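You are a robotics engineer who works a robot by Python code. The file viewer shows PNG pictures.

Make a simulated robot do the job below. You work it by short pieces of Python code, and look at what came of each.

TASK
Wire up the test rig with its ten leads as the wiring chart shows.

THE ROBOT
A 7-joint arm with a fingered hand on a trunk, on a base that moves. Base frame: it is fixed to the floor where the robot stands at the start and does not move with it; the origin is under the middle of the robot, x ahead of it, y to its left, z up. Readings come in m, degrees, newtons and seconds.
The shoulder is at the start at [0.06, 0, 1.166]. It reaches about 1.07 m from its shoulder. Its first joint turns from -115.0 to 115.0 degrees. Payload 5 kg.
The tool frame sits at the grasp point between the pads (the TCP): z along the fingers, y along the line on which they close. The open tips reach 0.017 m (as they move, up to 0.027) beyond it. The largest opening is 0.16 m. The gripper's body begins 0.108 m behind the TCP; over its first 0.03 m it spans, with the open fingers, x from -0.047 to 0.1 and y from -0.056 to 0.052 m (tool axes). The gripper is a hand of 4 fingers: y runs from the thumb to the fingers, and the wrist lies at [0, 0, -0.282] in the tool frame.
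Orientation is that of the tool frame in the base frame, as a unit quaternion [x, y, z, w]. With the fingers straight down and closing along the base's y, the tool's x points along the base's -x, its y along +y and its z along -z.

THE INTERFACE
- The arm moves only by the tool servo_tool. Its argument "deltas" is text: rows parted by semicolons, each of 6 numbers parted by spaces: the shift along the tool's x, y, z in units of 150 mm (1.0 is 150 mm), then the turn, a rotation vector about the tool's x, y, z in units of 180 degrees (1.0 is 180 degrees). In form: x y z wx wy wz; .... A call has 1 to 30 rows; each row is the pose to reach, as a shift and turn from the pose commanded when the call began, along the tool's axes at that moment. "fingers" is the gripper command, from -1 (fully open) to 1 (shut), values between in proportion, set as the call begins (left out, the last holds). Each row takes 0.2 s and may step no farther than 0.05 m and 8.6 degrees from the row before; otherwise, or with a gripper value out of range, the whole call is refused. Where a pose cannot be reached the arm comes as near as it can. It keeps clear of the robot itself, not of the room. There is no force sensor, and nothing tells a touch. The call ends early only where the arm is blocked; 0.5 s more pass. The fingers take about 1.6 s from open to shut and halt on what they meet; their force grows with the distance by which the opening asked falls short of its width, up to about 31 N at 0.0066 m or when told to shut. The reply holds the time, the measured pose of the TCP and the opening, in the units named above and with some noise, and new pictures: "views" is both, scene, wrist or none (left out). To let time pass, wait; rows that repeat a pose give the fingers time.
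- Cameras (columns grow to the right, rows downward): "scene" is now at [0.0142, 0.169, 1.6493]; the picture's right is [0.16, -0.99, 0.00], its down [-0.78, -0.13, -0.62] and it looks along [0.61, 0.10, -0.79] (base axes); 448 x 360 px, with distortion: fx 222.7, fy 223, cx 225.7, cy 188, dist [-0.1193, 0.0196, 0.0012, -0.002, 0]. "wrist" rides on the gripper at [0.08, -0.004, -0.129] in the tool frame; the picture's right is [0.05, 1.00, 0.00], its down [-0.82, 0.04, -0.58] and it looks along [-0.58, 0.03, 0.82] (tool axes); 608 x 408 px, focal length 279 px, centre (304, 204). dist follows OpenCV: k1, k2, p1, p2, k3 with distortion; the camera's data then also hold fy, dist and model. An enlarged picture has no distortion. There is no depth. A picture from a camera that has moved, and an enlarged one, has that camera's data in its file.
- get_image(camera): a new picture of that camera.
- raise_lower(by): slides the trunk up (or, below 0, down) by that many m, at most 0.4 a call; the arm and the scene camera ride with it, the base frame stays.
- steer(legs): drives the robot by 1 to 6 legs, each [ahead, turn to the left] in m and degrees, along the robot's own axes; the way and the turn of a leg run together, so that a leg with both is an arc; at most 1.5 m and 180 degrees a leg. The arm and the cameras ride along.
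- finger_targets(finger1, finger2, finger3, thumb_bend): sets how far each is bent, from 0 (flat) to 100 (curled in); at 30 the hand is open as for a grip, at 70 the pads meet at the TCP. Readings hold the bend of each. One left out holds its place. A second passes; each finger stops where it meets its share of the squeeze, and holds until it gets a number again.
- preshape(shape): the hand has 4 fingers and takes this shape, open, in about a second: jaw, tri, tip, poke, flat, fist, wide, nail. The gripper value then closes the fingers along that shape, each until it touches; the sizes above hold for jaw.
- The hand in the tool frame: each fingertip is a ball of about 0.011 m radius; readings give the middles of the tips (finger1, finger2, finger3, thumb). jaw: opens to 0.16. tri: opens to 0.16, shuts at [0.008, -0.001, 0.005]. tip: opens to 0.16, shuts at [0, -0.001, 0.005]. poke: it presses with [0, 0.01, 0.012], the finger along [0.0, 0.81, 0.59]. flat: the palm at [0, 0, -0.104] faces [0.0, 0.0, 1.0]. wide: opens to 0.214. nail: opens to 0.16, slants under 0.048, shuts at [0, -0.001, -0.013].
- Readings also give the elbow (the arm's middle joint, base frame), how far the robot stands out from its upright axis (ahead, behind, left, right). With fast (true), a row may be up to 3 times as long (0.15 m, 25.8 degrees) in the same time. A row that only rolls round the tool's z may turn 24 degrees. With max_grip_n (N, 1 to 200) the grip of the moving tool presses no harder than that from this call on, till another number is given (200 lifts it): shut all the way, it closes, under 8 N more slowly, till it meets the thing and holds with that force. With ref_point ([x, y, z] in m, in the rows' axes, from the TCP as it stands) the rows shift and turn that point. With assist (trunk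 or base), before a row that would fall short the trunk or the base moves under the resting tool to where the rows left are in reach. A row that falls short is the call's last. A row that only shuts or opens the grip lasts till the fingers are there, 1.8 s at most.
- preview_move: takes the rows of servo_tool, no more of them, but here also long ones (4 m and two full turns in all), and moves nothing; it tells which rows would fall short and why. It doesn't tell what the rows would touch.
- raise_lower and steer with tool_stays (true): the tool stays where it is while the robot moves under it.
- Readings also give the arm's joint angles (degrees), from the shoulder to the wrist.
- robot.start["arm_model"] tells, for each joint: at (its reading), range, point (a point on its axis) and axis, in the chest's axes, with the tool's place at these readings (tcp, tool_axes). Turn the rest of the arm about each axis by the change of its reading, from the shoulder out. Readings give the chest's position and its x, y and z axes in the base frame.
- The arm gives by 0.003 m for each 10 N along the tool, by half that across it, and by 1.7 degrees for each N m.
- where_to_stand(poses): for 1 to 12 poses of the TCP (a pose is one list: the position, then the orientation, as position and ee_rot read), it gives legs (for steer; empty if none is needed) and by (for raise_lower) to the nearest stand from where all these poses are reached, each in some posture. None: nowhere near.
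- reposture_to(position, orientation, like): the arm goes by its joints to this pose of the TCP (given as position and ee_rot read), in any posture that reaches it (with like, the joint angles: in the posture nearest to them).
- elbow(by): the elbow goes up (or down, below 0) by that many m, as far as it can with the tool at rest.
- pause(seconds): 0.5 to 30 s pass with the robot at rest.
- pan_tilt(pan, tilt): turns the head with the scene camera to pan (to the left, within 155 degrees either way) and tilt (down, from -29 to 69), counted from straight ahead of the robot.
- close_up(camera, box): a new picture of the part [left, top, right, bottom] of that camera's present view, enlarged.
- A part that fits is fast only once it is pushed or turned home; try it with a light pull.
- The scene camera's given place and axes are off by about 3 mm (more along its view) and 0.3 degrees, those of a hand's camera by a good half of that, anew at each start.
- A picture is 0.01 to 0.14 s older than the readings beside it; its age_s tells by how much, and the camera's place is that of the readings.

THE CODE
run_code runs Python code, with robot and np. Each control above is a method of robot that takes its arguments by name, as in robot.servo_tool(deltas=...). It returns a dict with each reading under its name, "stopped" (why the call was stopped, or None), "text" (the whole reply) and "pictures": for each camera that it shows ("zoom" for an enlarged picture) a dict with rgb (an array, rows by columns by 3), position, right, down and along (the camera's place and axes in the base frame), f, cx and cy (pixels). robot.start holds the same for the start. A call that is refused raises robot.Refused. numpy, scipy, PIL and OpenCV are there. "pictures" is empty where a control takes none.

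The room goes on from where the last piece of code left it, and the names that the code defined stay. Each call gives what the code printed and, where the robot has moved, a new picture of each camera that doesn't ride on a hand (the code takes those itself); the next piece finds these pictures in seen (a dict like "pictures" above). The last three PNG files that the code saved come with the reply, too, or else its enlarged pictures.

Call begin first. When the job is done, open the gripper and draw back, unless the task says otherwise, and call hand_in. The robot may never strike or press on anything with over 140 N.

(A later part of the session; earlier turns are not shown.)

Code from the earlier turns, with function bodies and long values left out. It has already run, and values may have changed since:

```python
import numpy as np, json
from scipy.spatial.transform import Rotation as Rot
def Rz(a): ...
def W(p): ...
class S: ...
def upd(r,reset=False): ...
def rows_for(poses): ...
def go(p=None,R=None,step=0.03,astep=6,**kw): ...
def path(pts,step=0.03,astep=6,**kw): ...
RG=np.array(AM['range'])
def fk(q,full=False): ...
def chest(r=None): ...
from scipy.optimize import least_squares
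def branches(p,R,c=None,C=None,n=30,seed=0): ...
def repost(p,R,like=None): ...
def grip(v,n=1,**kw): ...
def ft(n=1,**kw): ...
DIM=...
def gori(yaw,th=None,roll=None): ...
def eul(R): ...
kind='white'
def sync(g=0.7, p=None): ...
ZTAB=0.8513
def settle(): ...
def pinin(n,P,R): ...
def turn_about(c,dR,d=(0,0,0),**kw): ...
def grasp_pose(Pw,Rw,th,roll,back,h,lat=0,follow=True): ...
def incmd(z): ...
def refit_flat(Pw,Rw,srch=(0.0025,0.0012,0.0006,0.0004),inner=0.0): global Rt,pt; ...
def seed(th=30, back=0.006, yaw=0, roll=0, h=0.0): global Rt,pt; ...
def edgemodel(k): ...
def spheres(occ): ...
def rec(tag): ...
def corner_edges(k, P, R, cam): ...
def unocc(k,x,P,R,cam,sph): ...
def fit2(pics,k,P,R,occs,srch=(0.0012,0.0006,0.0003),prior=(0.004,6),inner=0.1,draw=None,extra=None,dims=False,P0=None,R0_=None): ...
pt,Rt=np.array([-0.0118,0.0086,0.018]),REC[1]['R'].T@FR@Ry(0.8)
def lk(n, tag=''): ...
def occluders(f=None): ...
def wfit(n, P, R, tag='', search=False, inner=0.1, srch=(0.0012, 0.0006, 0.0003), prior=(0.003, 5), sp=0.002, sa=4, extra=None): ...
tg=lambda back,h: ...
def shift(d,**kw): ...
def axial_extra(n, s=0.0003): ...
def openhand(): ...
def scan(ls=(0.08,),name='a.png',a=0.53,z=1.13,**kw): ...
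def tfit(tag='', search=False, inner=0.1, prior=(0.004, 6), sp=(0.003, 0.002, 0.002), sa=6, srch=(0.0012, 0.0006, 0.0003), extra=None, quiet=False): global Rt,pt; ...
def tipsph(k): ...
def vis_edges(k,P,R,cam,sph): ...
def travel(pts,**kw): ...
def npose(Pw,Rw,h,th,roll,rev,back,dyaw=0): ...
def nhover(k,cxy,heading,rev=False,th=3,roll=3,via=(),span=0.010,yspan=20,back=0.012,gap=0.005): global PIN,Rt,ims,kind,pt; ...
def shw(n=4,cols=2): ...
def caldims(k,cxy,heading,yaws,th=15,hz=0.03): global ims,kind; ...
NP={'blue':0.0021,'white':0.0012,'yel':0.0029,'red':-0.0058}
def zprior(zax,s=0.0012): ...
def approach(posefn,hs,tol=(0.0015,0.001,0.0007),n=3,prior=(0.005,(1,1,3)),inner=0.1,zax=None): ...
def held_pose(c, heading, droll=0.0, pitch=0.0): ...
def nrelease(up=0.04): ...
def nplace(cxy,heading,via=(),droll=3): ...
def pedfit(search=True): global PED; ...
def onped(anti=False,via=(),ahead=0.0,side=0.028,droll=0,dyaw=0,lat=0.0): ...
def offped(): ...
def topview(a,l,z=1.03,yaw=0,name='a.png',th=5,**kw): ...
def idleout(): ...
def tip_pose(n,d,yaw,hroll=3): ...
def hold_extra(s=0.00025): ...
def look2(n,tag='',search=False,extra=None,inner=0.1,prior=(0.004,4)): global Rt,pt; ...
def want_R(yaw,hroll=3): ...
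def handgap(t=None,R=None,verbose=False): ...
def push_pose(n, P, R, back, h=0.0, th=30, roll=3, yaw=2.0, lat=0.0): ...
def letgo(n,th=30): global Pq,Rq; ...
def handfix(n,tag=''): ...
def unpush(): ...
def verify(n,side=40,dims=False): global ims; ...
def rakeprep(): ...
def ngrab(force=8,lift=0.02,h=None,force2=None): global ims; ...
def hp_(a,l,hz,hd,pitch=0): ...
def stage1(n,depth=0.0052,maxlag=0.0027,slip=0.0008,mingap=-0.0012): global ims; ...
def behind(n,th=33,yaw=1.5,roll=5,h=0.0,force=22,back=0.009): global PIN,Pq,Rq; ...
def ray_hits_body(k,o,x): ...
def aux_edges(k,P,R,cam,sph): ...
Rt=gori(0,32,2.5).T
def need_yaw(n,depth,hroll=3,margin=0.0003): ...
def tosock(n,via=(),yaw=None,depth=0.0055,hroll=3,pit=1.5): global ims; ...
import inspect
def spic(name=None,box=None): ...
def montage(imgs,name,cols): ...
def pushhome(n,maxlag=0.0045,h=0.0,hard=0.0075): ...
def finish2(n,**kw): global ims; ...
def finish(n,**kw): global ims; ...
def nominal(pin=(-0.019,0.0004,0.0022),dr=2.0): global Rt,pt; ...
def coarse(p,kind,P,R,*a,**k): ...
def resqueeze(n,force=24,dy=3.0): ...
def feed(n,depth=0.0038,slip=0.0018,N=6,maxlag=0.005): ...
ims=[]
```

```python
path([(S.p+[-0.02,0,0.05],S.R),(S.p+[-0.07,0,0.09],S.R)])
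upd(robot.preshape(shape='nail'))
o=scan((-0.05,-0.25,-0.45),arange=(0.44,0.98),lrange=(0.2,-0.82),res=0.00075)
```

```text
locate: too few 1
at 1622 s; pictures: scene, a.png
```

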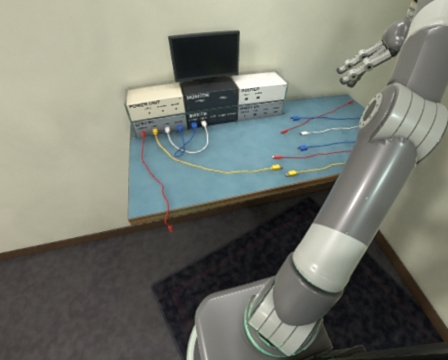

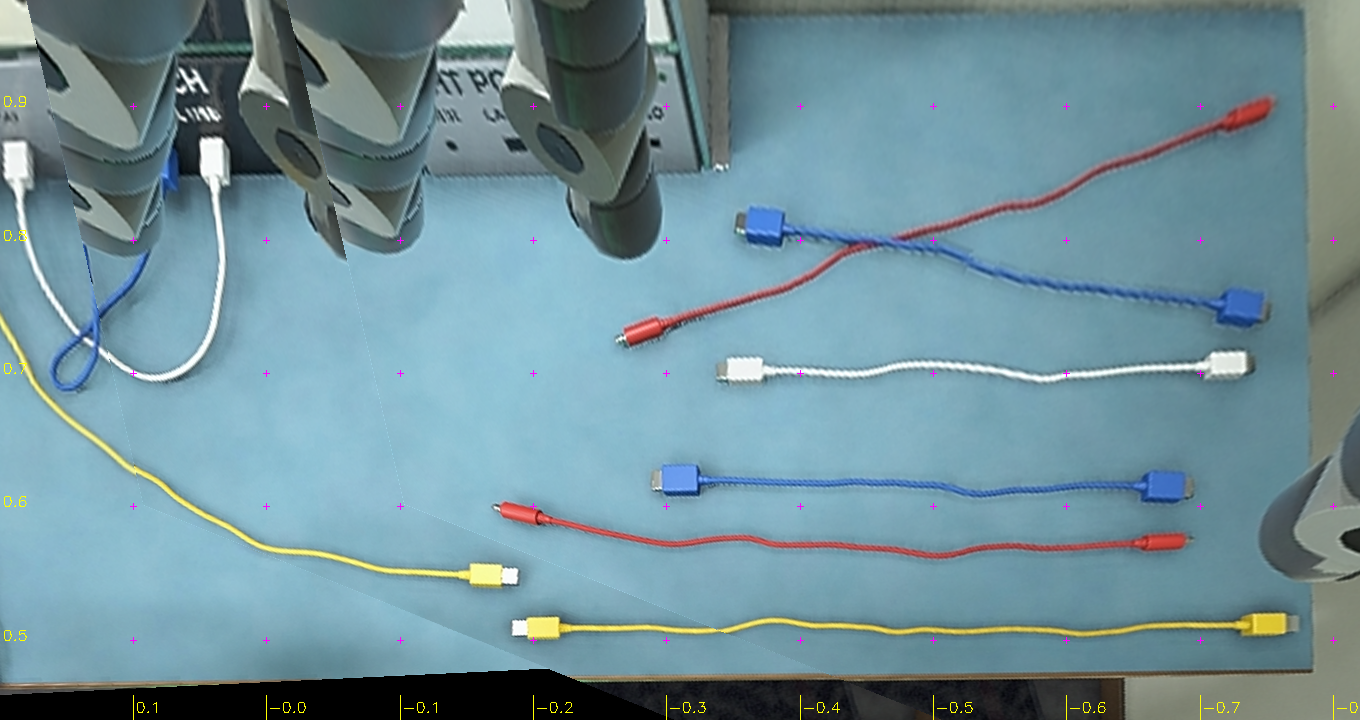

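```python
nhover('blue',(0.62,-0.312),90,rev=True,th=3,roll=3,back=0.012,via=[(np.array([0.58,-0.35,1.05]),gori(-60,5,2))])
ngrab(force=8,force2=12)
shw()
```

```text
seen at [ 0.6226 -0.3091  0.8576] ypr [90.6 -0.2 -0.3] PIN [-18.8   2.3  29.2] f [-18.4 -21.5  40.5] th [-17.9  27.2  41.6] inl 123/144 sd 0.3
h 11.1 off [-0.2  0.7  2.3] read [ 0.4 -0.2  1.4] ypr [90.7 -1.1 -0.2] z 5.4 inl 120/141
h 2.1 off [-0.4  0.5  0.5] read [-0.1 -1.1  3. ] ypr [90.3 -1.5 -0.3] z 6.5 inl 120/140
shut 0.0107 [[-0.0009, 0.0155, -0.0108], [0.0005, -0.0204, -0.014]]
lifted at [ 0.6229 -0.3086  0.8748] ypr [90.5 -1.4 -2.2] PIN [-14.7  -0.5   2.6] f [-14.8 -16.7  12.6] th [-14.   18.6  13.9] inl 79/93 sd 0.3
[2.0, 72.0, 1.0, 57.0] [[-0.0009, 0.0155, -0.0108], [-0.0001, -0.0198, -0.0126]]
at 1636 s; pictures: scene, a.png
```

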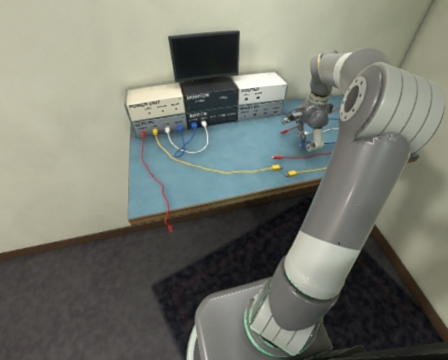

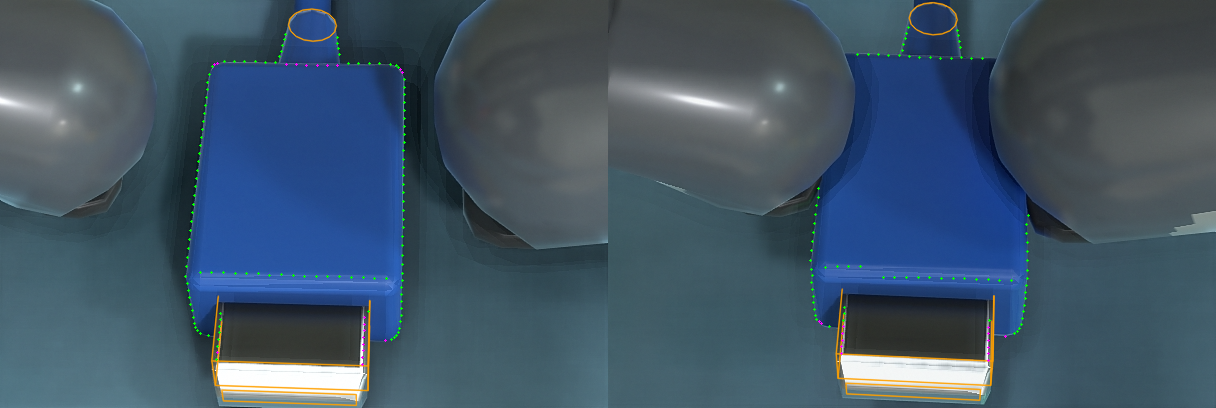

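```python
P,R=nplace((0.665,-0.04),45,via=[(0.635,-0.26,ZTAB+0.05,90),(0.645,-0.12,ZTAB+0.06,80)]);a1=spic()
c=P-R@[DIM[kind]['L']/2,0,0];hd=eul(R)[0];print(c,hd)
def ngrab(force=8,lift=0.02,h=None,force2=None,force3=None):
    global ims
    h=NP[kind] if h is None else h
    approach(lambda P,R,h_:npose(P,R,h_,**S.np),(h+0.009,h),zax=ZTAB+DIM[kind]['H']/2);ims=ims[-1:]
    grip(1.0,2,max_grip_n=force);print('shut',S.last['gripper_width'],S.last['fingertips'][1::2])
    if force2:
        go(S.p+[0,0,0.004],step=0.004);grip(1.0,2,max_grip_n=force2);lift-=0.004
    if lift>0: go(S.p+[0,0,lift],step=0.005)
    idleout()
    if force3: grip(1.0,3,max_grip_n=force3);idleout()
    settle();tfit('lifted',search=True);print(S.last['bend'],S.last['fingertips'][1::2])
nhover('blue',c[:2],hd,th=32,roll=4.5,back=0.0075,via=[(np.array([0.62,-0.05,1.0]),gori(-90,5,2)),(np.array([0.62,-0.05,1.0]),gori(-20,15,3))])
montage([a1]+ims,'a.png',2)
```

```text
carried at [ 0.6638 -0.0403  0.8792] ypr [45.4  0.8 -3. ] PIN [-14.4  -0.4   3. ] f [-14.8 -16.5  13.1] th [-13.7  18.8  14.2] inl 90/98 sd 0.3
laid at [ 0.6653 -0.038   0.8587] ypr [49.3 -1.8 -0.1] PIN [-14.8  -1.4  42. ] f [-15.6 -26.1  54.5] th [-11.6  25.1  53.2] inl 122/141 sd 0.3
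[ 0.66525909 -0.03799605  0.85870933] 49.29939841657972
seen at [ 0.6629 -0.0399  0.8557] ypr [49.1 -0.3 -0.1] PIN [-15.7  -1.3  35.1] f [-22.3  22.2  46.8] th [-22.9 -26.2  44.7] inl 132/145 sd 0.2
at 1654 s; pictures: scene, a.png
```

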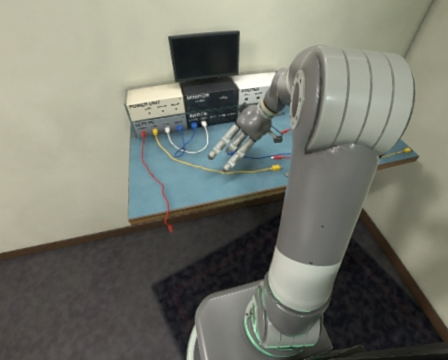

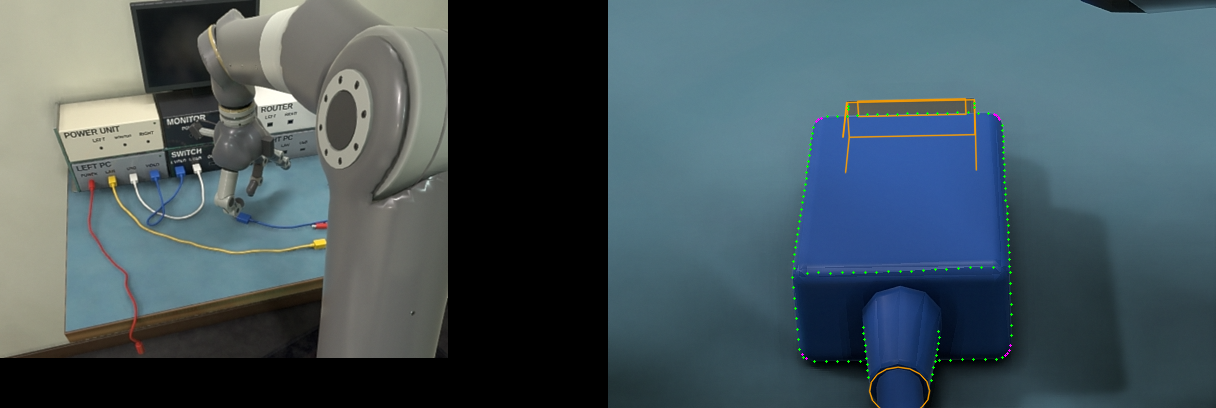

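```python
ngrab(force=8,force2=15,force3=24);g=ims[-1]
travel([hp_(0.69,0.02,0.06,50),hp_(0.70,0.15,0.09,50)],step=0.015,astep=4);a1=spic()
travel([hp_(0.72,0.08,0.12,30),hp_(0.75,0.01,0.10,10)],step=0.015,astep=4)
tosock('SW_O',via=[hp_(0.78,-0.012,0.06,3)],yaw=2.5);a2=spic()
montage([g,a1,a2,ims[-1]],'a.png',2)
```

```text
h 11.1 off [1.4 0.6 1. ] read [ 0.9 -0.   1.6] ypr [48.9 -0.4 -0.3] z 5.1 inl 130/141
h 2.1 off [-1.  -1.2 -0.7] read [-0.  -0.5  0.3] ypr [48.6 -0.3 -0.4] z 4.4 inl 130/141
h 2.1 off [ 0.5  0.  -0.5] read [ 1.8 -0.5  0.5] ypr [48.9 -0.2 -0.4] z 5.1 inl 135/140
shut 0.0128 [[-0.0002, 0.0159, -0.0116], [-0.0006, -0.02, -0.0142]]
lifted at [ 0.6621 -0.0397  0.874 ] ypr [46.3 -2.   0.9] PIN [-18.8  -0.3   3.7] f [-24.1  15.7  13.9] th [-23.8 -18.7  12.9] inl 75/80 sd 0.4
[1.0, 72.0, 14.0, 58.0] [[-0.0005, 0.016, -0.0112], [-0.0003, -0.0184, -0.0128]]
arrive tip [-13.24   0.56   2.58] ypr [ 2.1 -2.1 -0. ] PIN [-19.1  -0.3   4.1] lag [0.4 0.7 1.7] gap 13.6 inl 73/81 sd 0.4 N 26
STOPPED: stopped in row 2: the arm was blocked; the commanded pose is now the measured one ['stopped in row 2: the arm was blocked; the commanded pose is now the measured one']
near tip [-6.53  6.58 12.98] ypr [ 3.3 -2.   0.9] PIN [-18.   -0.1   3.5] lag [1.1 3.1 1. ] gap 7.4 inl 77/82 sd 0.5 N 21
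h [3.7 4.1 3.5] yaw 2.5
at 1683 s; pictures: scene, a.png
```

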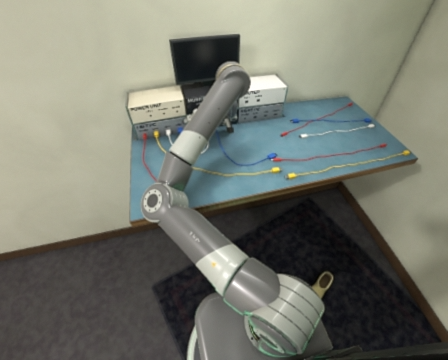

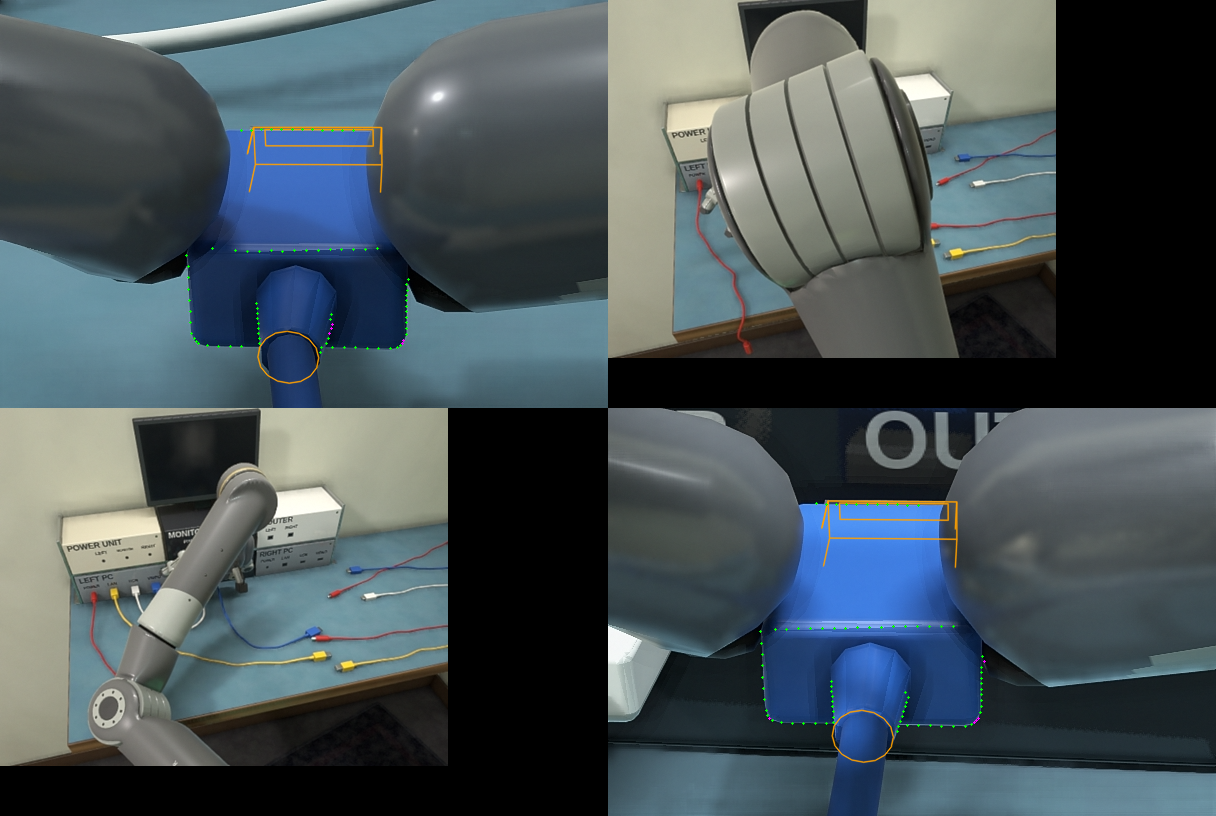

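```python
print(S.last['text'][:1500])
print(W(np.array(S.last['elbow'])))
```

```text
clock: 1683.2
position: [0.6042, 0.553, 0.8885]
ee_rot: [-0.393, 0.878, 0.144, 0.232]
gripper_width: 0.1332
shape: fingers
bend: [1.0, 72.0, 14.0, 58.0]
fingertips: [[0.0305, 0.126, -0.0156], [-0.0005, 0.016, -0.0112], [-0.0303, 0.1089, -0.0019], [-0.0003, -0.0184, -0.0128]]
joint angles: [-36.6, 94.2, -122.4, 93.6, 72.3, 135.7, 172.6]
elbow: [0.1882, 0.4573, 0.9145]
trunk travel left (down, up): [-0.53, 0.46]
robot x, y, heading: [0.0455, 0.0406, 43.6]
stands out: [0.79, 0.302, 0.345, 0.345]
chest position: [0.0455, 0.0414, 0.9254]
chest axes: [[0.7254, 0.6884, -0.0001], [-0.6884, 0.7254, -0.0001], [0.0, 0.0002, 1.0]]
head pan, tilt: [-15.0, 50.0]
[0.44951862 0.20609596 0.9145    ]
at 1683 s; pictures: none, as the robot has not moved
```

```python
r=robot.elbow(by=0.10);upd(r,True);print(r['text'][:200]);print(S.last['joint angles'] if 'joint angles' in S.last else [k for k in S.last],W(np.array(S.last['elbow'])))
```

```text
clock: 1683.6
position: [0.6047, 0.5516, 0.8897]
ee_rot: [-0.393, 0.878, 0.144, 0.232]
gripper_width: 0.1332
shape: fingers
bend: [1.0, 72.0, 14.0, 58.0]
fingertips: [[0.0305, 0.126, -0.0156], [-0.000
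[-36.5, 94.1, -122.3, 93.6, 72.2, 135.7, 172.4] [0.44951862 0.20609596 0.9145    ]
at 1684 s; pictures: scene
```

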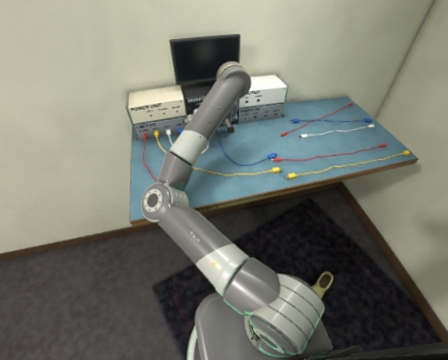

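```python
q=np.array(S.last['joint angles']);c,C=chest()
def elb(q,c=None,C=None):
    if c is None:c,C=chest()
    return c+C@fk(q,True)[3][3]
print(elb(q))
def ikfix(p,R,qi,j,val,c=None,C=None):
    if c is None:c,C=chest()
    pl=C.T@(np.array(p)-c);Rl=C.T@R
    def f(q):
        pp,RR=fk(q)
        return np.r_[(pp-pl)*1000,Rot.from_matrix(RR@Rl.T).as_rotvec(degrees=True)*3,5*(q[j]-val)]
    s=least_squares(f,qi);return s.x,np.linalg.norm(s.fun)
for name,p,R in (('now',S.p,S.R),('yaw-20',S.p+[-0.05,0,0.04],Rz(-20)@S.R),('yaw+15',S.p+[-0.05,0,0.04],Rz(15)@S.R)):
    qq=q.copy();print(name)
    for v in np.arange(-135,31,15):
        qq,e=ikfix(p,R,qq,2,v);print(qq.round(0),round(e,2),elb(qq).round(3))
```

```text
[0.4509436  0.20636173 0.9120704 ]
now
[ -29.  103. -135.   93.   69.  157.  163.] 0.0 [0.47  0.163 0.861]
[ -38.   91. -120.   93.   71.  132.  173.] 0.0 [0.446 0.213 0.932]
[ -44.   75. -105.   93.   68.  108.  181.] 0.0 [0.412 0.235 1.026]
[-47.  59. -90.  93.  62.  86. 189.] 0.0 [0.375 0.215 1.121]
[-44.  44. -75.  93.  53.  69. 198.] 0.0 [0.345 0.168 1.189]
[-38.  34. -60.  93.  43.  57. 208.] 0.0 [0.327 0.119 1.227]
[-29.  28. -45.  93.  33.  50. 216.] 0.0 [0.316 0.077 1.246]
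[-18.  25. -30.  93.  24.  46. 224.] 0.0 [0.31  0.043 1.256]
[ -7.  23. -15.  93.  15.  43. 232.] 0.0 [0.306 0.013 1.261]
[  5.  22.  -0.  93.   5.  41. 239.] 0.0 [ 0.303 -0.014  1.262]
[ 17.  23.  15.  93.  -5.  40. 247.] 0.0 [ 0.302 -0.041  1.261]
[ 28.  25.  30.  93. -17.  40. 256.] 0.0 [ 0.301 -0.071  1.256]
yaw-20
[ -38.   98. -135.  101.   59.  146.  183.] 0.0 [0.44  0.221 0.889]
[ -49.   84. -120.  101.   62.  117.  197.] 0.0 [0.395 0.27  0.977]
[ -57.   65. -105.  101.   57.   89.  209.] 0.0 [0.338 0.273 1.091]
[-61.  45. -90. 101.  46.  65. 224.] 0.0 [0.288 0.22  1.193]
[-57.  30. -75. 101.  30.  51. 240.] 0.0 [0.261 0.15  1.249]
[-49.  21. -60. 101.  15.  45. 253.] 0.0 [0.251 0.099 1.272]
[-38.  17. -45. 100.   4.  42. 263.] 0.0 [0.247 0.065 1.281]
[-26.  14. -30. 100.  -4.  41. 270.] 0.0 [0.245 0.04  1.285]
[-14.  13. -15. 100. -12.  41. 275.] 0.0 [0.245 0.02  1.287]
[ -1.  13.   0. 100. -18.  41. 280.] 0.0 [0.245 0.002 1.287]
[ 12.  13.  15. 101. -24.  42. 285.] 0.0 [ 0.245 -0.016  1.287]
[ 25.  14.  30. 101. -32.  43. 289.] 0.0 [ 0.246 -0.036  1.285]
yaw+15
[ -33.   97. -133.   99.   38.  180.  122.] 22.94 [0.461 0.189 0.899]
[ -37.   85. -120.   96.   52.  153.  139.] 0.0 [0.447 0.206 0.973]
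[ -44.   67. -105.   96.   57.  120.  157.] 0.0 [0.399 0.222 1.077]
[-47.  49. -90.  96.  52.  94. 170.] 0.0 [0.347 0.19  1.172]
[-44.  35. -75.  96.  44.  77. 181.] 0.0 [0.31  0.134 1.231]
[-37.  26. -60.  96.  36.  66. 190.] 0.0 [0.289 0.086 1.259]
[-27.  21. -45.  96.  29.  60. 197.] 0.0 [0.278 0.05  1.271]
[-15.  18. -30.  96.  24.  57. 203.] 0.0 [0.271 0.022 1.277]
[ -3.  16. -15.  96.  18.  54. 208.] 0.0 [ 2.66e-01 -1.00e-03  1.28e+00]
[  9.  16.   0.  96.  13.  52. 212.] 0.0 [ 0.263 -0.022  1.28 ]
[ 22.  16.  15.  96.   7.  51. 217.] 0.0 [ 0.26  -0.042  1.28 ]
[ 34.  18.  30.  96.  -0.  49. 223.] 0.0 [ 0.258 -0.066  1.277]
at 1684 s; pictures: none, as the robot has not moved
```

```python
def est(): print('q',S.last['joint angles'],'elbow',W(np.array(S.last['elbow'])).round(3),'p',S.p.round(3))
go(S.p+[-0.012,0,0.012],Rz(4)@S.R,step=0.008,astep=2);est()
go(S.p+[-0.02,0,0.02],Rz(8)@S.R,step=0.01,astep=3);est()
r=robot.elbow(by=0.15);upd(r,True);est()
```

```text
q [-37.5, 90.1, -119.8, 94.4, 67.9, 136.8, 165.3] elbow [0.445 0.213 0.939] p [ 0.806 -0.009  0.902]
q [-38.9, 82.5, -115.2, 94.8, 60.8, 137.6, 153.5] elbow [0.437 0.214 0.983] p [ 0.786 -0.009  0.922]
q [-45.7, 57.2, -93.2, 94.9, 57.7, 98.8, 170.7] elbow [0.372 0.209 1.132] p [ 0.788 -0.009  0.921]
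at 1687 s; pictures: scene
```

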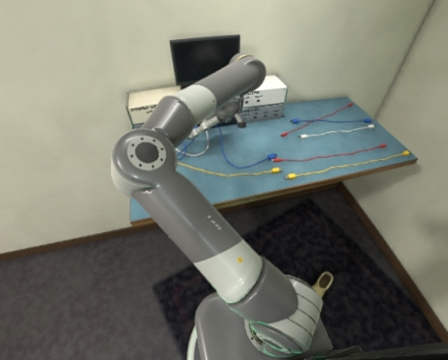

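```python
go(*hp_(0.76,-0.025,0.06,24),step=0.015,astep=3);est()
go(*held_pose((0.735,-0.035,ZTAB+0.025),26,0),step=0.01,astep=3);est()
settle();sync(0.8);tfit('carried',search=True)
go(*held_pose((0.735,-0.035,ZTAB+DIM['blue']['H']/2+0.001),26,0),step=0.005);est()
nrelease();tfit('laid',search=True,extra=zprior(ZTAB+DIM['blue']['H']/2),sa=(3,3,8));cB=S.p+S.R@(pt-Rt@[DIM[kind]['L']/2,0,0]);hB=eul(S.R@Rt)[0]
go(np.array([0.64,-0.05,1.08]),gori(30,15,0));est();shw(2)
```

```text
q [-44.6, 52.6, -90.7, 97.6, 51.8, 99.7, 159.8] elbow [0.367 0.188 1.157] p [ 0.756 -0.026  0.914]
q [-44.6, 52.0, -88.5, 103.9, 53.4, 97.3, 153.1] elbow [0.367 0.187 1.16 ] p [ 0.731 -0.036  0.879]
carried at [ 0.7354 -0.0346  0.8744] ypr [25.9 -0.2 -0.2] PIN [-18.7  -0.1   3.9] f [-23.9  15.9  14. ] th [-23.5 -18.5  13.2] inl 73/81 sd 0.4
q [-44.2, 53.0, -87.4, 104.9, 55.1, 96.4, 152.2] elbow [0.368 0.192 1.154] p [ 0.73  -0.037  0.861]
laid at [ 0.7392 -0.0334  0.8554] ypr [ 1.9 -0.9 -0.5] PIN [-21.6  -4.3  46.2] f [-37.1  14.6  57.8] th [-15.2 -30.1  55.3] inl 170/174 sd 0.2
q [-51.3, 39.6, -104.6, 84.4, 11.2, 123.6, 153.9] elbow [0.297 0.16  1.225] p [ 0.64 -0.05  1.08]
at 1697 s; pictures: scene, a.png
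```

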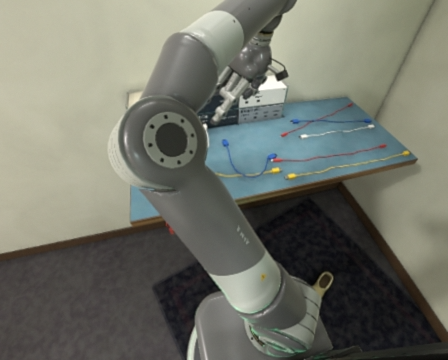

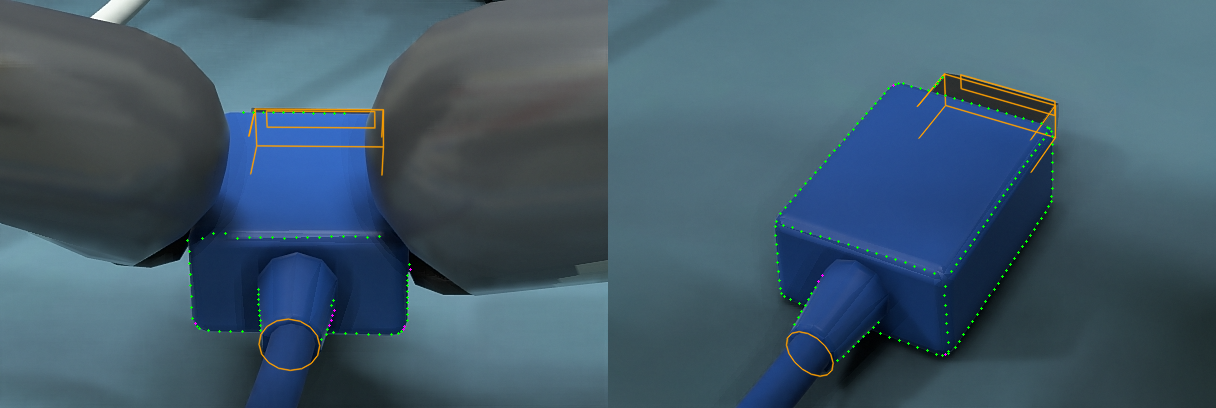

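```python
p0=np.array([0.60,-0.05,1.10])
for q in branches(p0,gori(0,15,0),n=60):
    print('branch',q.round(0),elb(q).round(2))
    for nm,p,th in (('sock',np.array([0.82,-0.1,0.88]),32),('pick',np.array([0.62,-0.1,0.87]),32),('rev',np.array([0.62,-0.2,0.87]),3)):
        q1=q.copy()
        for s in np.linspace(0,1,6)[1:]: q1,e=ikfix(p0+(p-p0)*s,gori(0,15+(th-15)*s,3*s),q1,2,0)
        out=[]
        for sg in (1,-1):
            qq=q1.copy();y=0
            while abs(y)<300:
                q2,e=ikfix(p,gori(y+5*sg,th,3),qq,2,0)
                if e>1 or (q2<RG[:,0]).any() or (q2>RG[:,1]).any(): break
                qq=q2;y+=5*sg
            out.append((y,qq[4:].round(0).tolist()))
        print('  ',nm,q1.round(0),out)
```

```text
branch [  11.   -3.    4.   89.  -26.   94. -125.] [ 0.14 -0.    1.31]
   sock [  12.   24.   -0.   93.    6.   39. -121.] [(30, [17.0, 60.0, -170.0]), (-115, [-78.0, 131.0, -23.0])]
   pick [  18.   -2.   -0.  128.   20.   31. -136.] [(15, [27.0, 41.0, -165.0]), (-300, [14.0, 77.0, 143.0])]
   rev [  24.   18.    0.   97.  -17.   76. -137.] [(30, [-18.0, 79.0, -168.0]), (-300, [-20.0, 82.0, 162.0])]
branch [ -56.   50. -122.   89.    9.  133.  170.] [0.31 0.22 1.18]
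   sock [ 12.  24.   0.  93.   6.  39. 239.] [(0, [6.0, 39.0, 239.0]), (0, [6.0, 39.0, 239.0])]
   pick [ 18.  -2.   0. 128.  20.  31. 224.] [(0, [20.0, 31.0, 224.0]), (0, [20.0, 31.0, 224.0])]
   rev [ 24.  18.  -0.  97. -17.  76. 223.] [(0, [-17.0, 76.0, 223.0]), (0, [-17.0, 76.0, 223.0])]
branch [  12.   -3.    5.   89. -150.  -94.  111.] [ 0.14 -0.    1.31]
   sock [  12.   24.    0.   93. -154.  -39.   79.] [(90, [-101.0, -133.0, 36.0]), (-5, [-160.0, -37.0, 88.0])]
   pick [  18.   -2.   -0.  128. -145.  -31.   59.] [(215, [-163.0, -113.0, -84.0]), (-10, [-161.0, -26.0, 84.0])]
   rev [  24.   18.   -0.   97. -154.  -76.   86.] [(260, [-163.0, -73.0, -169.0]), (-80, [-161.0, -72.0, 169.0])]
at 1697 s; pictures: none, as the robot has not moved
```

```python
def run(poses,**kw):
    while poses:
        ch,poses=poses[:10],poses[10:]
        r=robot.servo_tool(deltas=rows_for(ch),**kw)
        S.p,S.R=np.array(ch[-1][0],float),ch[-1][1]
        upd(r)
        short=[l for l in r['text'].split('\n') if 'out of reach' in l or 'short' in l or 'block' in l]
        if r['stopped'] or short:
            print('STOPPED:',r['stopped'],short); upd(r,True); S.ok=False; return r
        if r['elbow'][2]<S.minelb: est();raise RuntimeError('elbow low')
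    S.ok=True
    return r
S.minelb=1.08
HOME=np.array([0.58,-0.08,1.12])
def tobranch(b,yaw=None):
    yaw=(0 if b=='A' else 20) if yaw is None else yaw
    R=gori(yaw,12,0);qi=np.array([15,0,0,89,-26,94,-125] if b=='A' else [15,0,0,89,-150,-94,100.])
    q,e=ikfix(HOME,R,qi,2,0);q0_=np.array(S.last['joint angles']);c,C=chest()
    tr=np.array([c+C@fk(q0_+(q-q0_)*s)[0] for s in np.linspace(0,1,21)])
    print('joint-line range a',tr[:,0].min().round(2),tr[:,0].max().round(2),'zmin',tr[:,2].min().round(2),q.round(0))
    repost(HOME,R,q);est()
go(HOME,gori(30,12,0));est()
tobranch('A')
```

```text
q [-55.9, 32.6, -109.4, 84.2, -2.0, 128.1, 150.1] elbow [0.261 0.142 1.257] p [ 0.58 -0.08  1.12]
joint-line range a 0.58 0.58 zmin 1.03 [  12.   -2.    0.   85.  -30.  103. -133.]
q [8.4, -2.6, -3.2, 86.6, -29.2, 101.4, -132.6] elbow [ 0.141 -0.005  1.307] p [ 0.58 -0.08  1.12]
at 1707 s; pictures: scene
```

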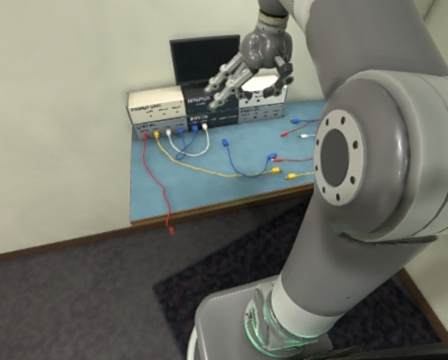

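```python
nhover('blue',cB[:2],hB,th=32,roll=4.5,back=0.0075)
ngrab(force=8,force2=15,force3=24);g=ims[-1];est()
tosock('SW_O',via=[hp_(0.77,-0.02,0.05,3)],yaw=2.5);est()
montage([g,ims[-1]],'a.png',2)
```

```text
seen at [ 0.7379 -0.033   0.8566] ypr [ 2.2 -0.5 -0. ] PIN [-18.6  -1.8  33.9] f [-24.6  22.   43.9] th [-25.7 -26.7  43.9] inl 133/145 sd 0.2
h 11.1 off [-0.3  1.3  0.9] read [-0.8  0.9  0.4] ypr [ 2.2  0.3 -0.3] z 4.8 inl 131/141
h 2.1 off [1.1 0.8 1. ] read [0.9 0.2 1.3] ypr [ 2.   0.  -0.6] z 4.7 inl 130/140
h 2.1 off [ 0.9 -0.1 -0.2] read [1.7 0.9 1.1] ypr [ 1.9  0.2 -0.4] z 4.7 inl 131/140
shut 0.0116 [[0.0004, 0.0158, -0.0118], [0.0001, -0.0199, -0.0137]]
lifted at [ 0.737  -0.0356  0.8733] ypr [-0.5 -0.7 -0.4] PIN [-18.8   0.1   3.6] f [-24.1  15.4  12.9] th [-24.1 -20.6  12.4] inl 83/85 sd 0.4
[1.0, 72.0, 0.0, 58.0] [[-0.0001, 0.0154, -0.0103], [-0.0002, -0.0204, -0.0132]]
q [8.7, 11.8, 1.4, 111.7, 11.2, 30.7, -120.4] elbow [ 0.236 -0.018  1.29 ] p [ 0.732 -0.035  0.876]
arrive tip [-13.55   2.08   3.49] ypr [ 2.2 -1.4 -0.1] PIN [-18.9   0.1   3.6] lag [0.3 2.2 2.6] gap 23.6 inl 80/85 sd 0.4 N 26
near tip [-5.69 -0.46  0.31] ypr [ 2.7 -1.4 -0.2] PIN [-18.8   0.1   3.6] lag [ 0.4 -0.5 -0.5] gap 16.8 inl 77/85 sd 0.4 N 25
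h [3.6 3.6 3.6] yaw 2.5
q [8.1, 23.1, 3.0, 95.7, 8.6, 35.7, -121.7] elbow [ 0.307 -0.023  1.259] p [ 0.819 -0.014  0.877]
at 1727 s; pictures: scene, a.png
```

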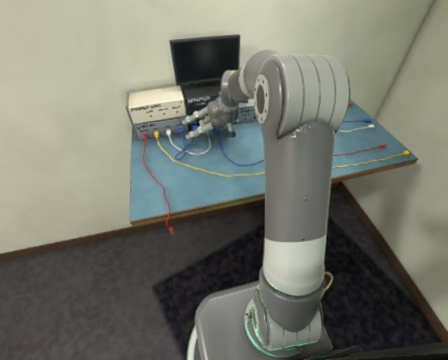

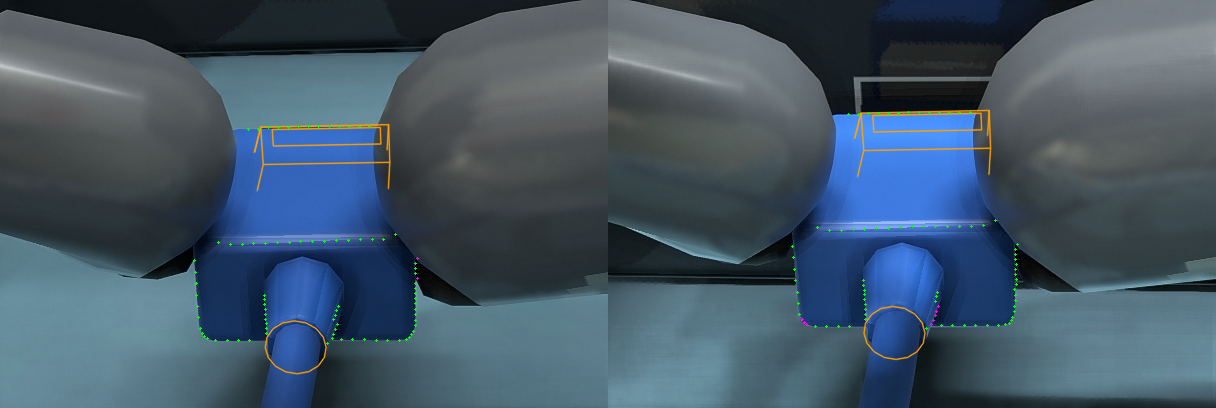

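```python
def insert(n,**kw):
    ok=stage1(n,depth=0.0042,maxlag=0.0045,slip=0.0015)
    tip=S.P+S.Rq@[DIM[kind]['T'],0,0]
    if not ok and tip[0]>0.0008 and abs(tip[1])<0.0012 and abs(tip[2])<0.0013 and S.pin[0]<-0.013:
        resqueeze(n,dy=2.0 if S.gap<0.006 else 0.0);tip=feed(n);ok=tip[0]>0.0028
    if ok: return finish(n,**kw)
    shw();return False
insert('SW_O')
```

```text
line tip [-3.53  0.2   0.29] ypr [ 2.6 -1.8  0.1] PIN [-18.8   0.1   3.5] lag [-0.5  0.2 -0.1] gap 15.0 inl 79/85 sd 0.3 N 24
in0 tip [-1.73 -0.24  0.19] ypr [ 2.7 -1.8  0.2] PIN [-18.6   0.1   3.4] lag [ 0.2 -0.3 -0.1] gap 13.0 inl 76/85 sd 0.4 N 25
in1 tip [-0.15 -0.58  0.38] ypr [ 2.9 -1.9  0.6] PIN [-18.4   0.2   3.3] lag [ 0.2 -0.9 -0.1] gap 11.2 inl 75/85 sd 0.4 N 25
in2 tip [ 0.83 -0.21  0.45] ypr [ 3.  -1.9  0.7] PIN [-18.2   0.2   3.2] lag [ 0.2 -1.  -0. ] gap 10.0 inl 75/85 sd 0.4 N 23
in3 tip [1.29 0.05 0.52] ypr [ 2.9 -1.8  0.7] PIN [-18.2   0.2   3.2] lag [-0.5 -0.8  0.3] gap 9.4 inl 76/85 sd 0.4 N 21
in4 tip [2.05 0.22 1.24] ypr [ 3.1 -2.8  0.8] PIN [-17.1   0.3   3.4] lag [-0.  -0.6  0.8] gap 7.7 inl 82/86 sd 0.4 N 20
slides
stage 1 False
[15.0, 72.0, 14.0, 58.0]
squeezed tip [2.15 0.16 1.23] ypr [ 3.1 -2.9  0.9] PIN [-17.1   0.    3.4] lag [ 0.1 -1.   0.8] gap -1.7 inl 79/81 sd 0.4 N 20
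more tip [2.22 0.06 1.17] ypr [ 3.1 -2.7  0.9] PIN [-17.   -0.    3.4] lag [-0.9 -1.1  0.8] gap -1.8 inl 79/81 sd 0.4 N 20
at 1740 s; pictures: scene, a.png
```

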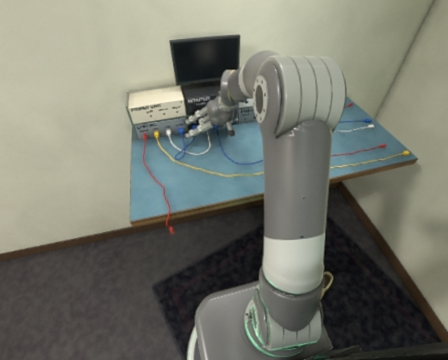

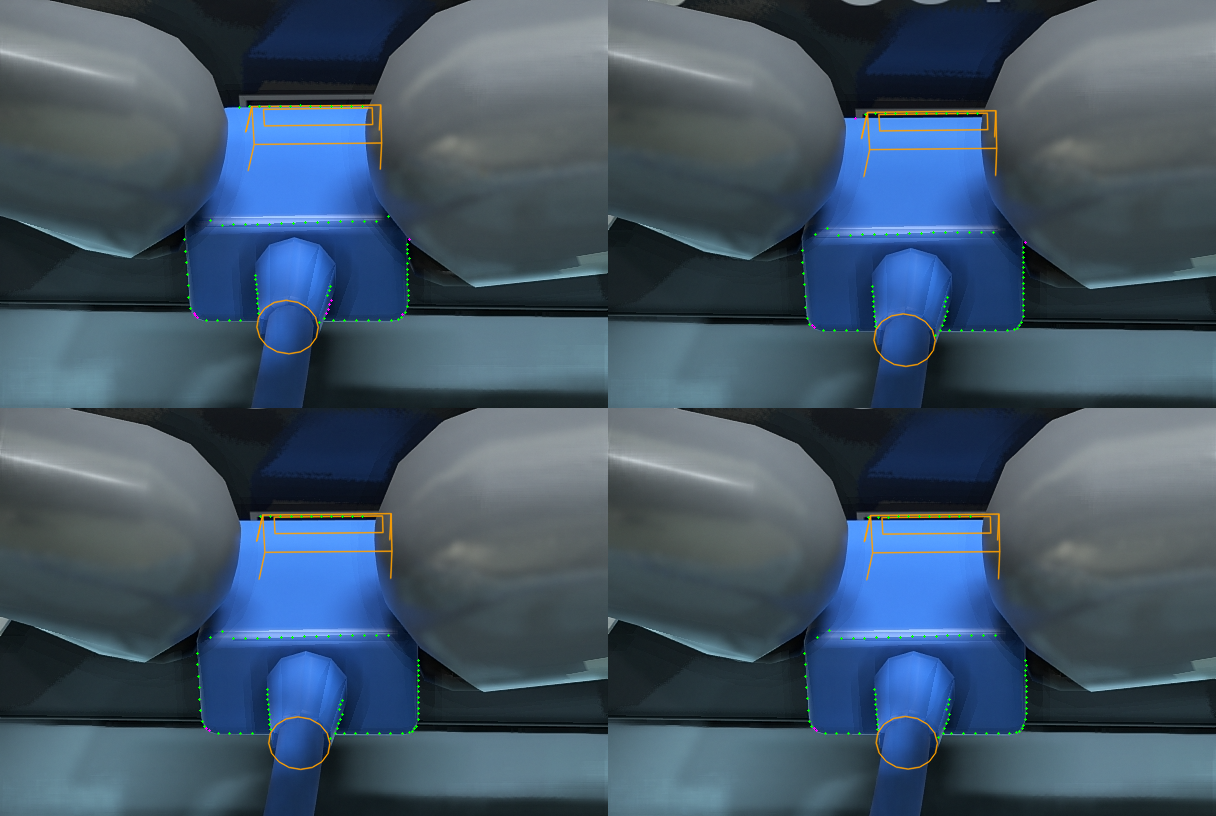

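```python
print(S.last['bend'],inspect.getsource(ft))
for k in range(3):
    ft(1,finger1=0,finger3=0);print(S.last['bend'],S.last['fingertips'])
ims=[];tip,ang=look2('SW_O','refit',search=True);shw(1,1)
```

```text
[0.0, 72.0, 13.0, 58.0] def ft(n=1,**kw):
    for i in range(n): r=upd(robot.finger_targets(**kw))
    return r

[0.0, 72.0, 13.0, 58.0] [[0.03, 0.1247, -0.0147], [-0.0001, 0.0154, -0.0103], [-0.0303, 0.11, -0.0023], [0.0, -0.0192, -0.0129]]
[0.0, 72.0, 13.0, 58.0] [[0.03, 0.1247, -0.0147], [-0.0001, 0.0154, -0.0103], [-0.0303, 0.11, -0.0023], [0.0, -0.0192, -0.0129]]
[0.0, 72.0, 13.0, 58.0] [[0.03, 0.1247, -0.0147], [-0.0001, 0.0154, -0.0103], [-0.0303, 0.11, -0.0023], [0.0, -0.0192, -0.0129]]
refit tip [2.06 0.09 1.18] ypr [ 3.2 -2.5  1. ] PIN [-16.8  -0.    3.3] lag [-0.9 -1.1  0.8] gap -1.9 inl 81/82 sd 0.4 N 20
at 1743 s; pictures: scene, a.png
```

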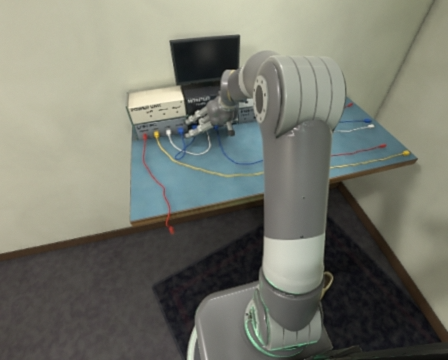

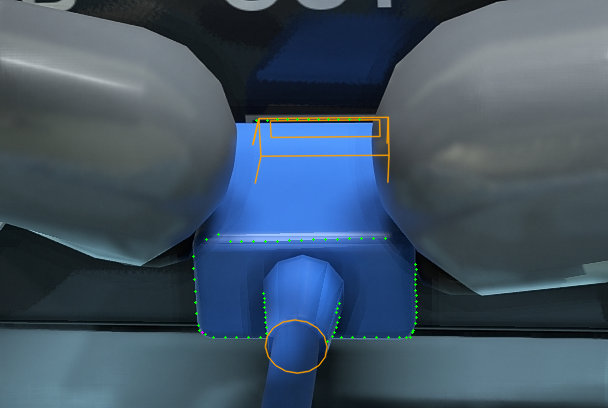

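```python
X=S.p+S.R@(pt+Rt@[DIM[kind]['T'],0,0]);turn_about(X,Rz(1.5),(-0.0005,0,0),step=0.002,astep=1.5)
for v in (0,1,5,0):
    ft(1,finger3=v);print(v,S.last['bend'],S.last['fingertips'][2])
    if S.last['bend'][2]<=3: break
tip,ang=look2('SW_O','refit')
```

```text
0 [0.0, 72.0, 13.0, 58.0] [-0.0303, 0.11, -0.0023]
1 [0.0, 72.0, 13.0, 58.0] [-0.0303, 0.11, -0.0023]
5 [0.0, 72.0, 13.0, 58.0] [-0.0303, 0.11, -0.0023]
0 [0.0, 72.0, 13.0, 58.0] [-0.0303, 0.11, -0.0023]
refit tip [2.06 0.08 1.23] ypr [ 4.6 -2.6  1.1] PIN [-16.8  -0.1   3.3] lag [-0.4 -1.2  0.7] gap 0.4 inl 82/87 sd 0.4 N 22
at 1748 s; pictures: scene, 3615_zoom.png, 3616_zoom.png
```

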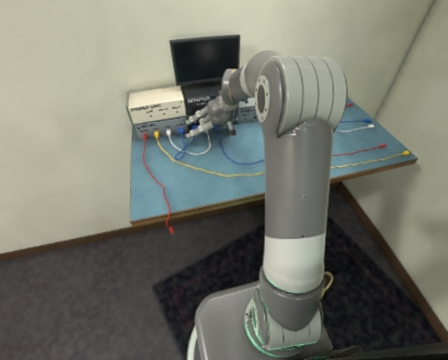

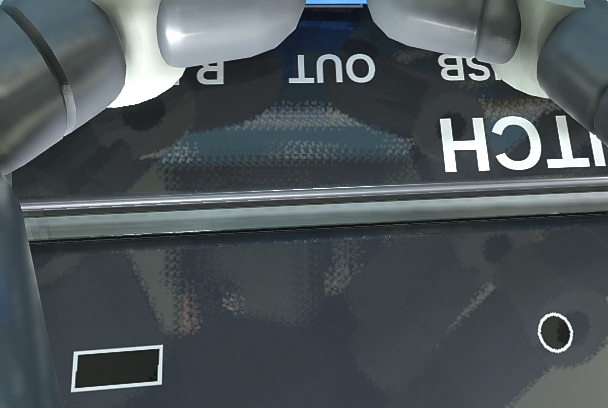

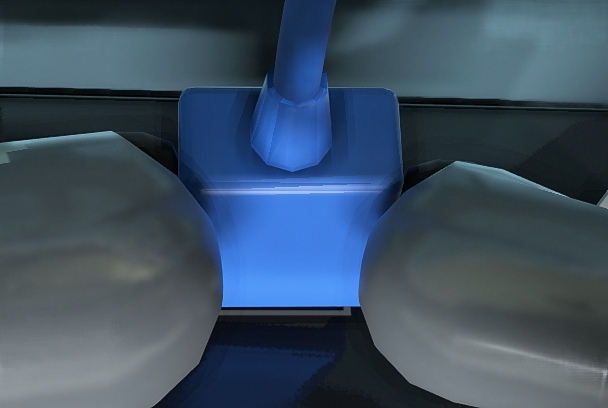

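```python
shift([-0.006,0,0]);shift([-0.012,0,0.003])
for v in (0,20,0,0):
    ft(1,finger3=v);print(v,S.last['bend'],S.last['fingertips'][2])
    if S.last['bend'][2]<=3: break
ims=[];tip,ang=look2('SW_O','out',search=True);shw(1,1)
```

```text
0 [0.0, 72.0, 13.0, 58.0] [-0.0303, 0.11, -0.0023]
20 [0.0, 72.0, 13.0, 58.0] [-0.0303, 0.11, -0.0023]
0 [0.0, 72.0, 13.0, 58.0] [-0.0303, 0.11, -0.0023]
0 [0.0, 72.0, 13.0, 58.0] [-0.0303, 0.11, -0.0023]
out tip [-12.62   0.22   2.35] ypr [ 4.2 -1.7  1. ] PIN [-18.   -0.2   4.2] lag [ 1.7 -1.   0. ] gap 16.2 inl 73/80 sd 0.4 N 25
at 1754 s; pictures: scene, a.png
```

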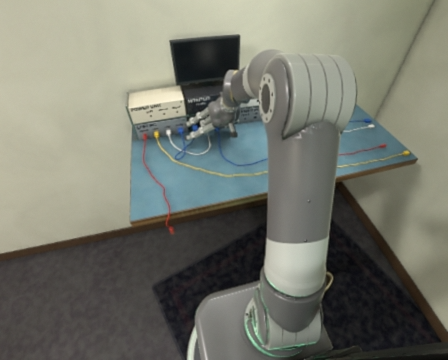

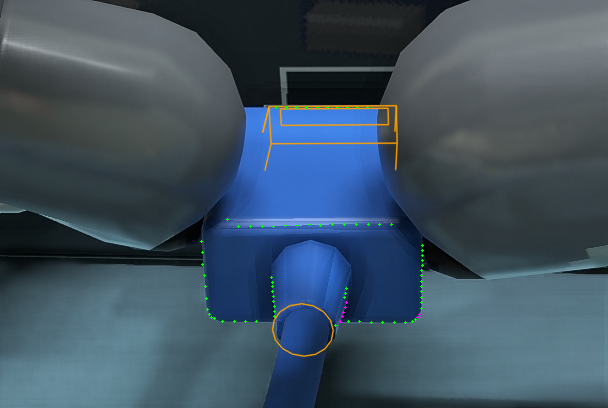

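```python
grip(1.0,2,max_grip_n=24);print(S.last['bend'],S.last['fingertips'][2])
for k in range(4):
    ft(1,finger1=0,finger3=0);print(S.last['bend'],S.last['fingertips'][2])
    if S.last['bend'][2]<=3: break
```

```text
[15.0, 72.0, 16.0, 58.0] [-0.03, 0.1091, -0.0033]
[16.0, 72.0, 3.0, 58.0] [-0.0299, 0.1218, -0.0125]
at 1756 s; pictures: scene
```

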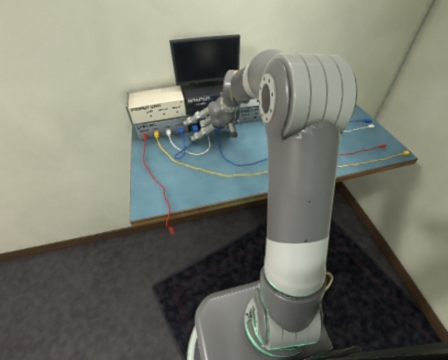

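```python
def idleout(retry=3,force=None):
    for j in range(retry):
        for k in range(3):
            ft(1,finger1=0,finger3=0)
            if S.last['bend'][0]<=4 and S.last['bend'][2]<=4: return True
        print('stuck',S.last['bend'])
        if j<retry-1 and force: grip(1.0,2,max_grip_n=force)
        else: break
    return False
idleout(force=24)
ims=[];tip,ang=look2('SW_O','out',search=True);S.h0=S.pin[2];S.yaw=2.5
ok=stage1('SW_O',depth=0.0042,maxlag=0.0045,slip=0.002);shw()
```

```text
stuck [16.0, 72.0, 0.0, 58.0]
out tip [-12.53   0.63   2.38] ypr [ 4.3 -2.   0.8] PIN [-18.1  -0.5   4.4] lag [ 1.7 -1.1  0. ] gap 24.5 inl 79/89 sd 0.4 N 25
line tip [-3.96  1.61  0.33] ypr [ 2.5 -1.6  0. ] PIN [-18.1  -0.5   4.3] lag [-1.   1.6  0. ] gap 12.0 inl 74/88 sd 0.3 N 25
line tip [-3.08 -0.4  -0.14] ypr [ 2.5 -1.7  0. ] PIN [-18.2  -0.5   4.4] lag [-0.1 -0.4 -0.4] gap 11.2 inl 77/87 sd 0.3 N 24
in0 tip [-1.57 -0.72  0.46] ypr [ 2.6 -1.6  0.1] PIN [-18.   -0.5   4.3] lag [-0.1 -0.7  0.3] gap 9.5 inl 77/88 sd 0.4 N 23
in1 tip [-0.62  0.08  0.38] ypr [ 2.7 -1.4  0.2] PIN [-17.6  -0.5   4.1] lag [-0.6 -0.4  0.4] gap 8.1 inl 76/88 sd 0.4 N 22
in2 tip [ 0.32 -0.12  0.39] ypr [ 2.8 -1.1  0.2] PIN [-17.6  -0.5   4. ] lag [-0.8 -0.6  0.5] gap 7.1 inl 76/89 sd 0.4 N 24
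in3 tip [ 1.01 -0.28  0.43] ypr [ 2.9 -1.7  0.2] PIN [-17.5  -0.5   3.9] lag [-1.2 -0.8  0.4] gap 6.7 inl 78/88 sd 0.4 N 21
in4 tip [ 1.65 -0.11  0.4 ] ypr [ 2.7 -1.9  0.2] PIN [-17.5  -0.5   4. ] lag [-1.8 -0.8  0.4] gap 6.2 inl 77/87 sd 0.4 N 21
in5 tip [2.57 0.01 0.34] ypr [ 2.7 -5.   0. ] PIN [-16.4  -0.6   4.3] lag [-1.2 -0.7 -0.7] gap 4.3 inl 77/90 sd 0.4 N 19
in6 tip [ 2.64 -0.01  0.31] ypr [ 2.7 -5.  -0.1] PIN [-16.4  -0.7   4.3] lag [-2.5 -0.8 -0.7] gap 4.3 inl 80/90 sd 0.4 N 19
in7 tip [2.77 0.   1.81] ypr [ 2.9 -6.3  0.4] PIN [-14.7  -0.8   3.9] lag [-1.9 -0.9 -0. ] gap 2.4 inl 84/93 sd 0.3 N 19
slides
stage 1 False
at 1772 s; pictures: scene, a.png
```

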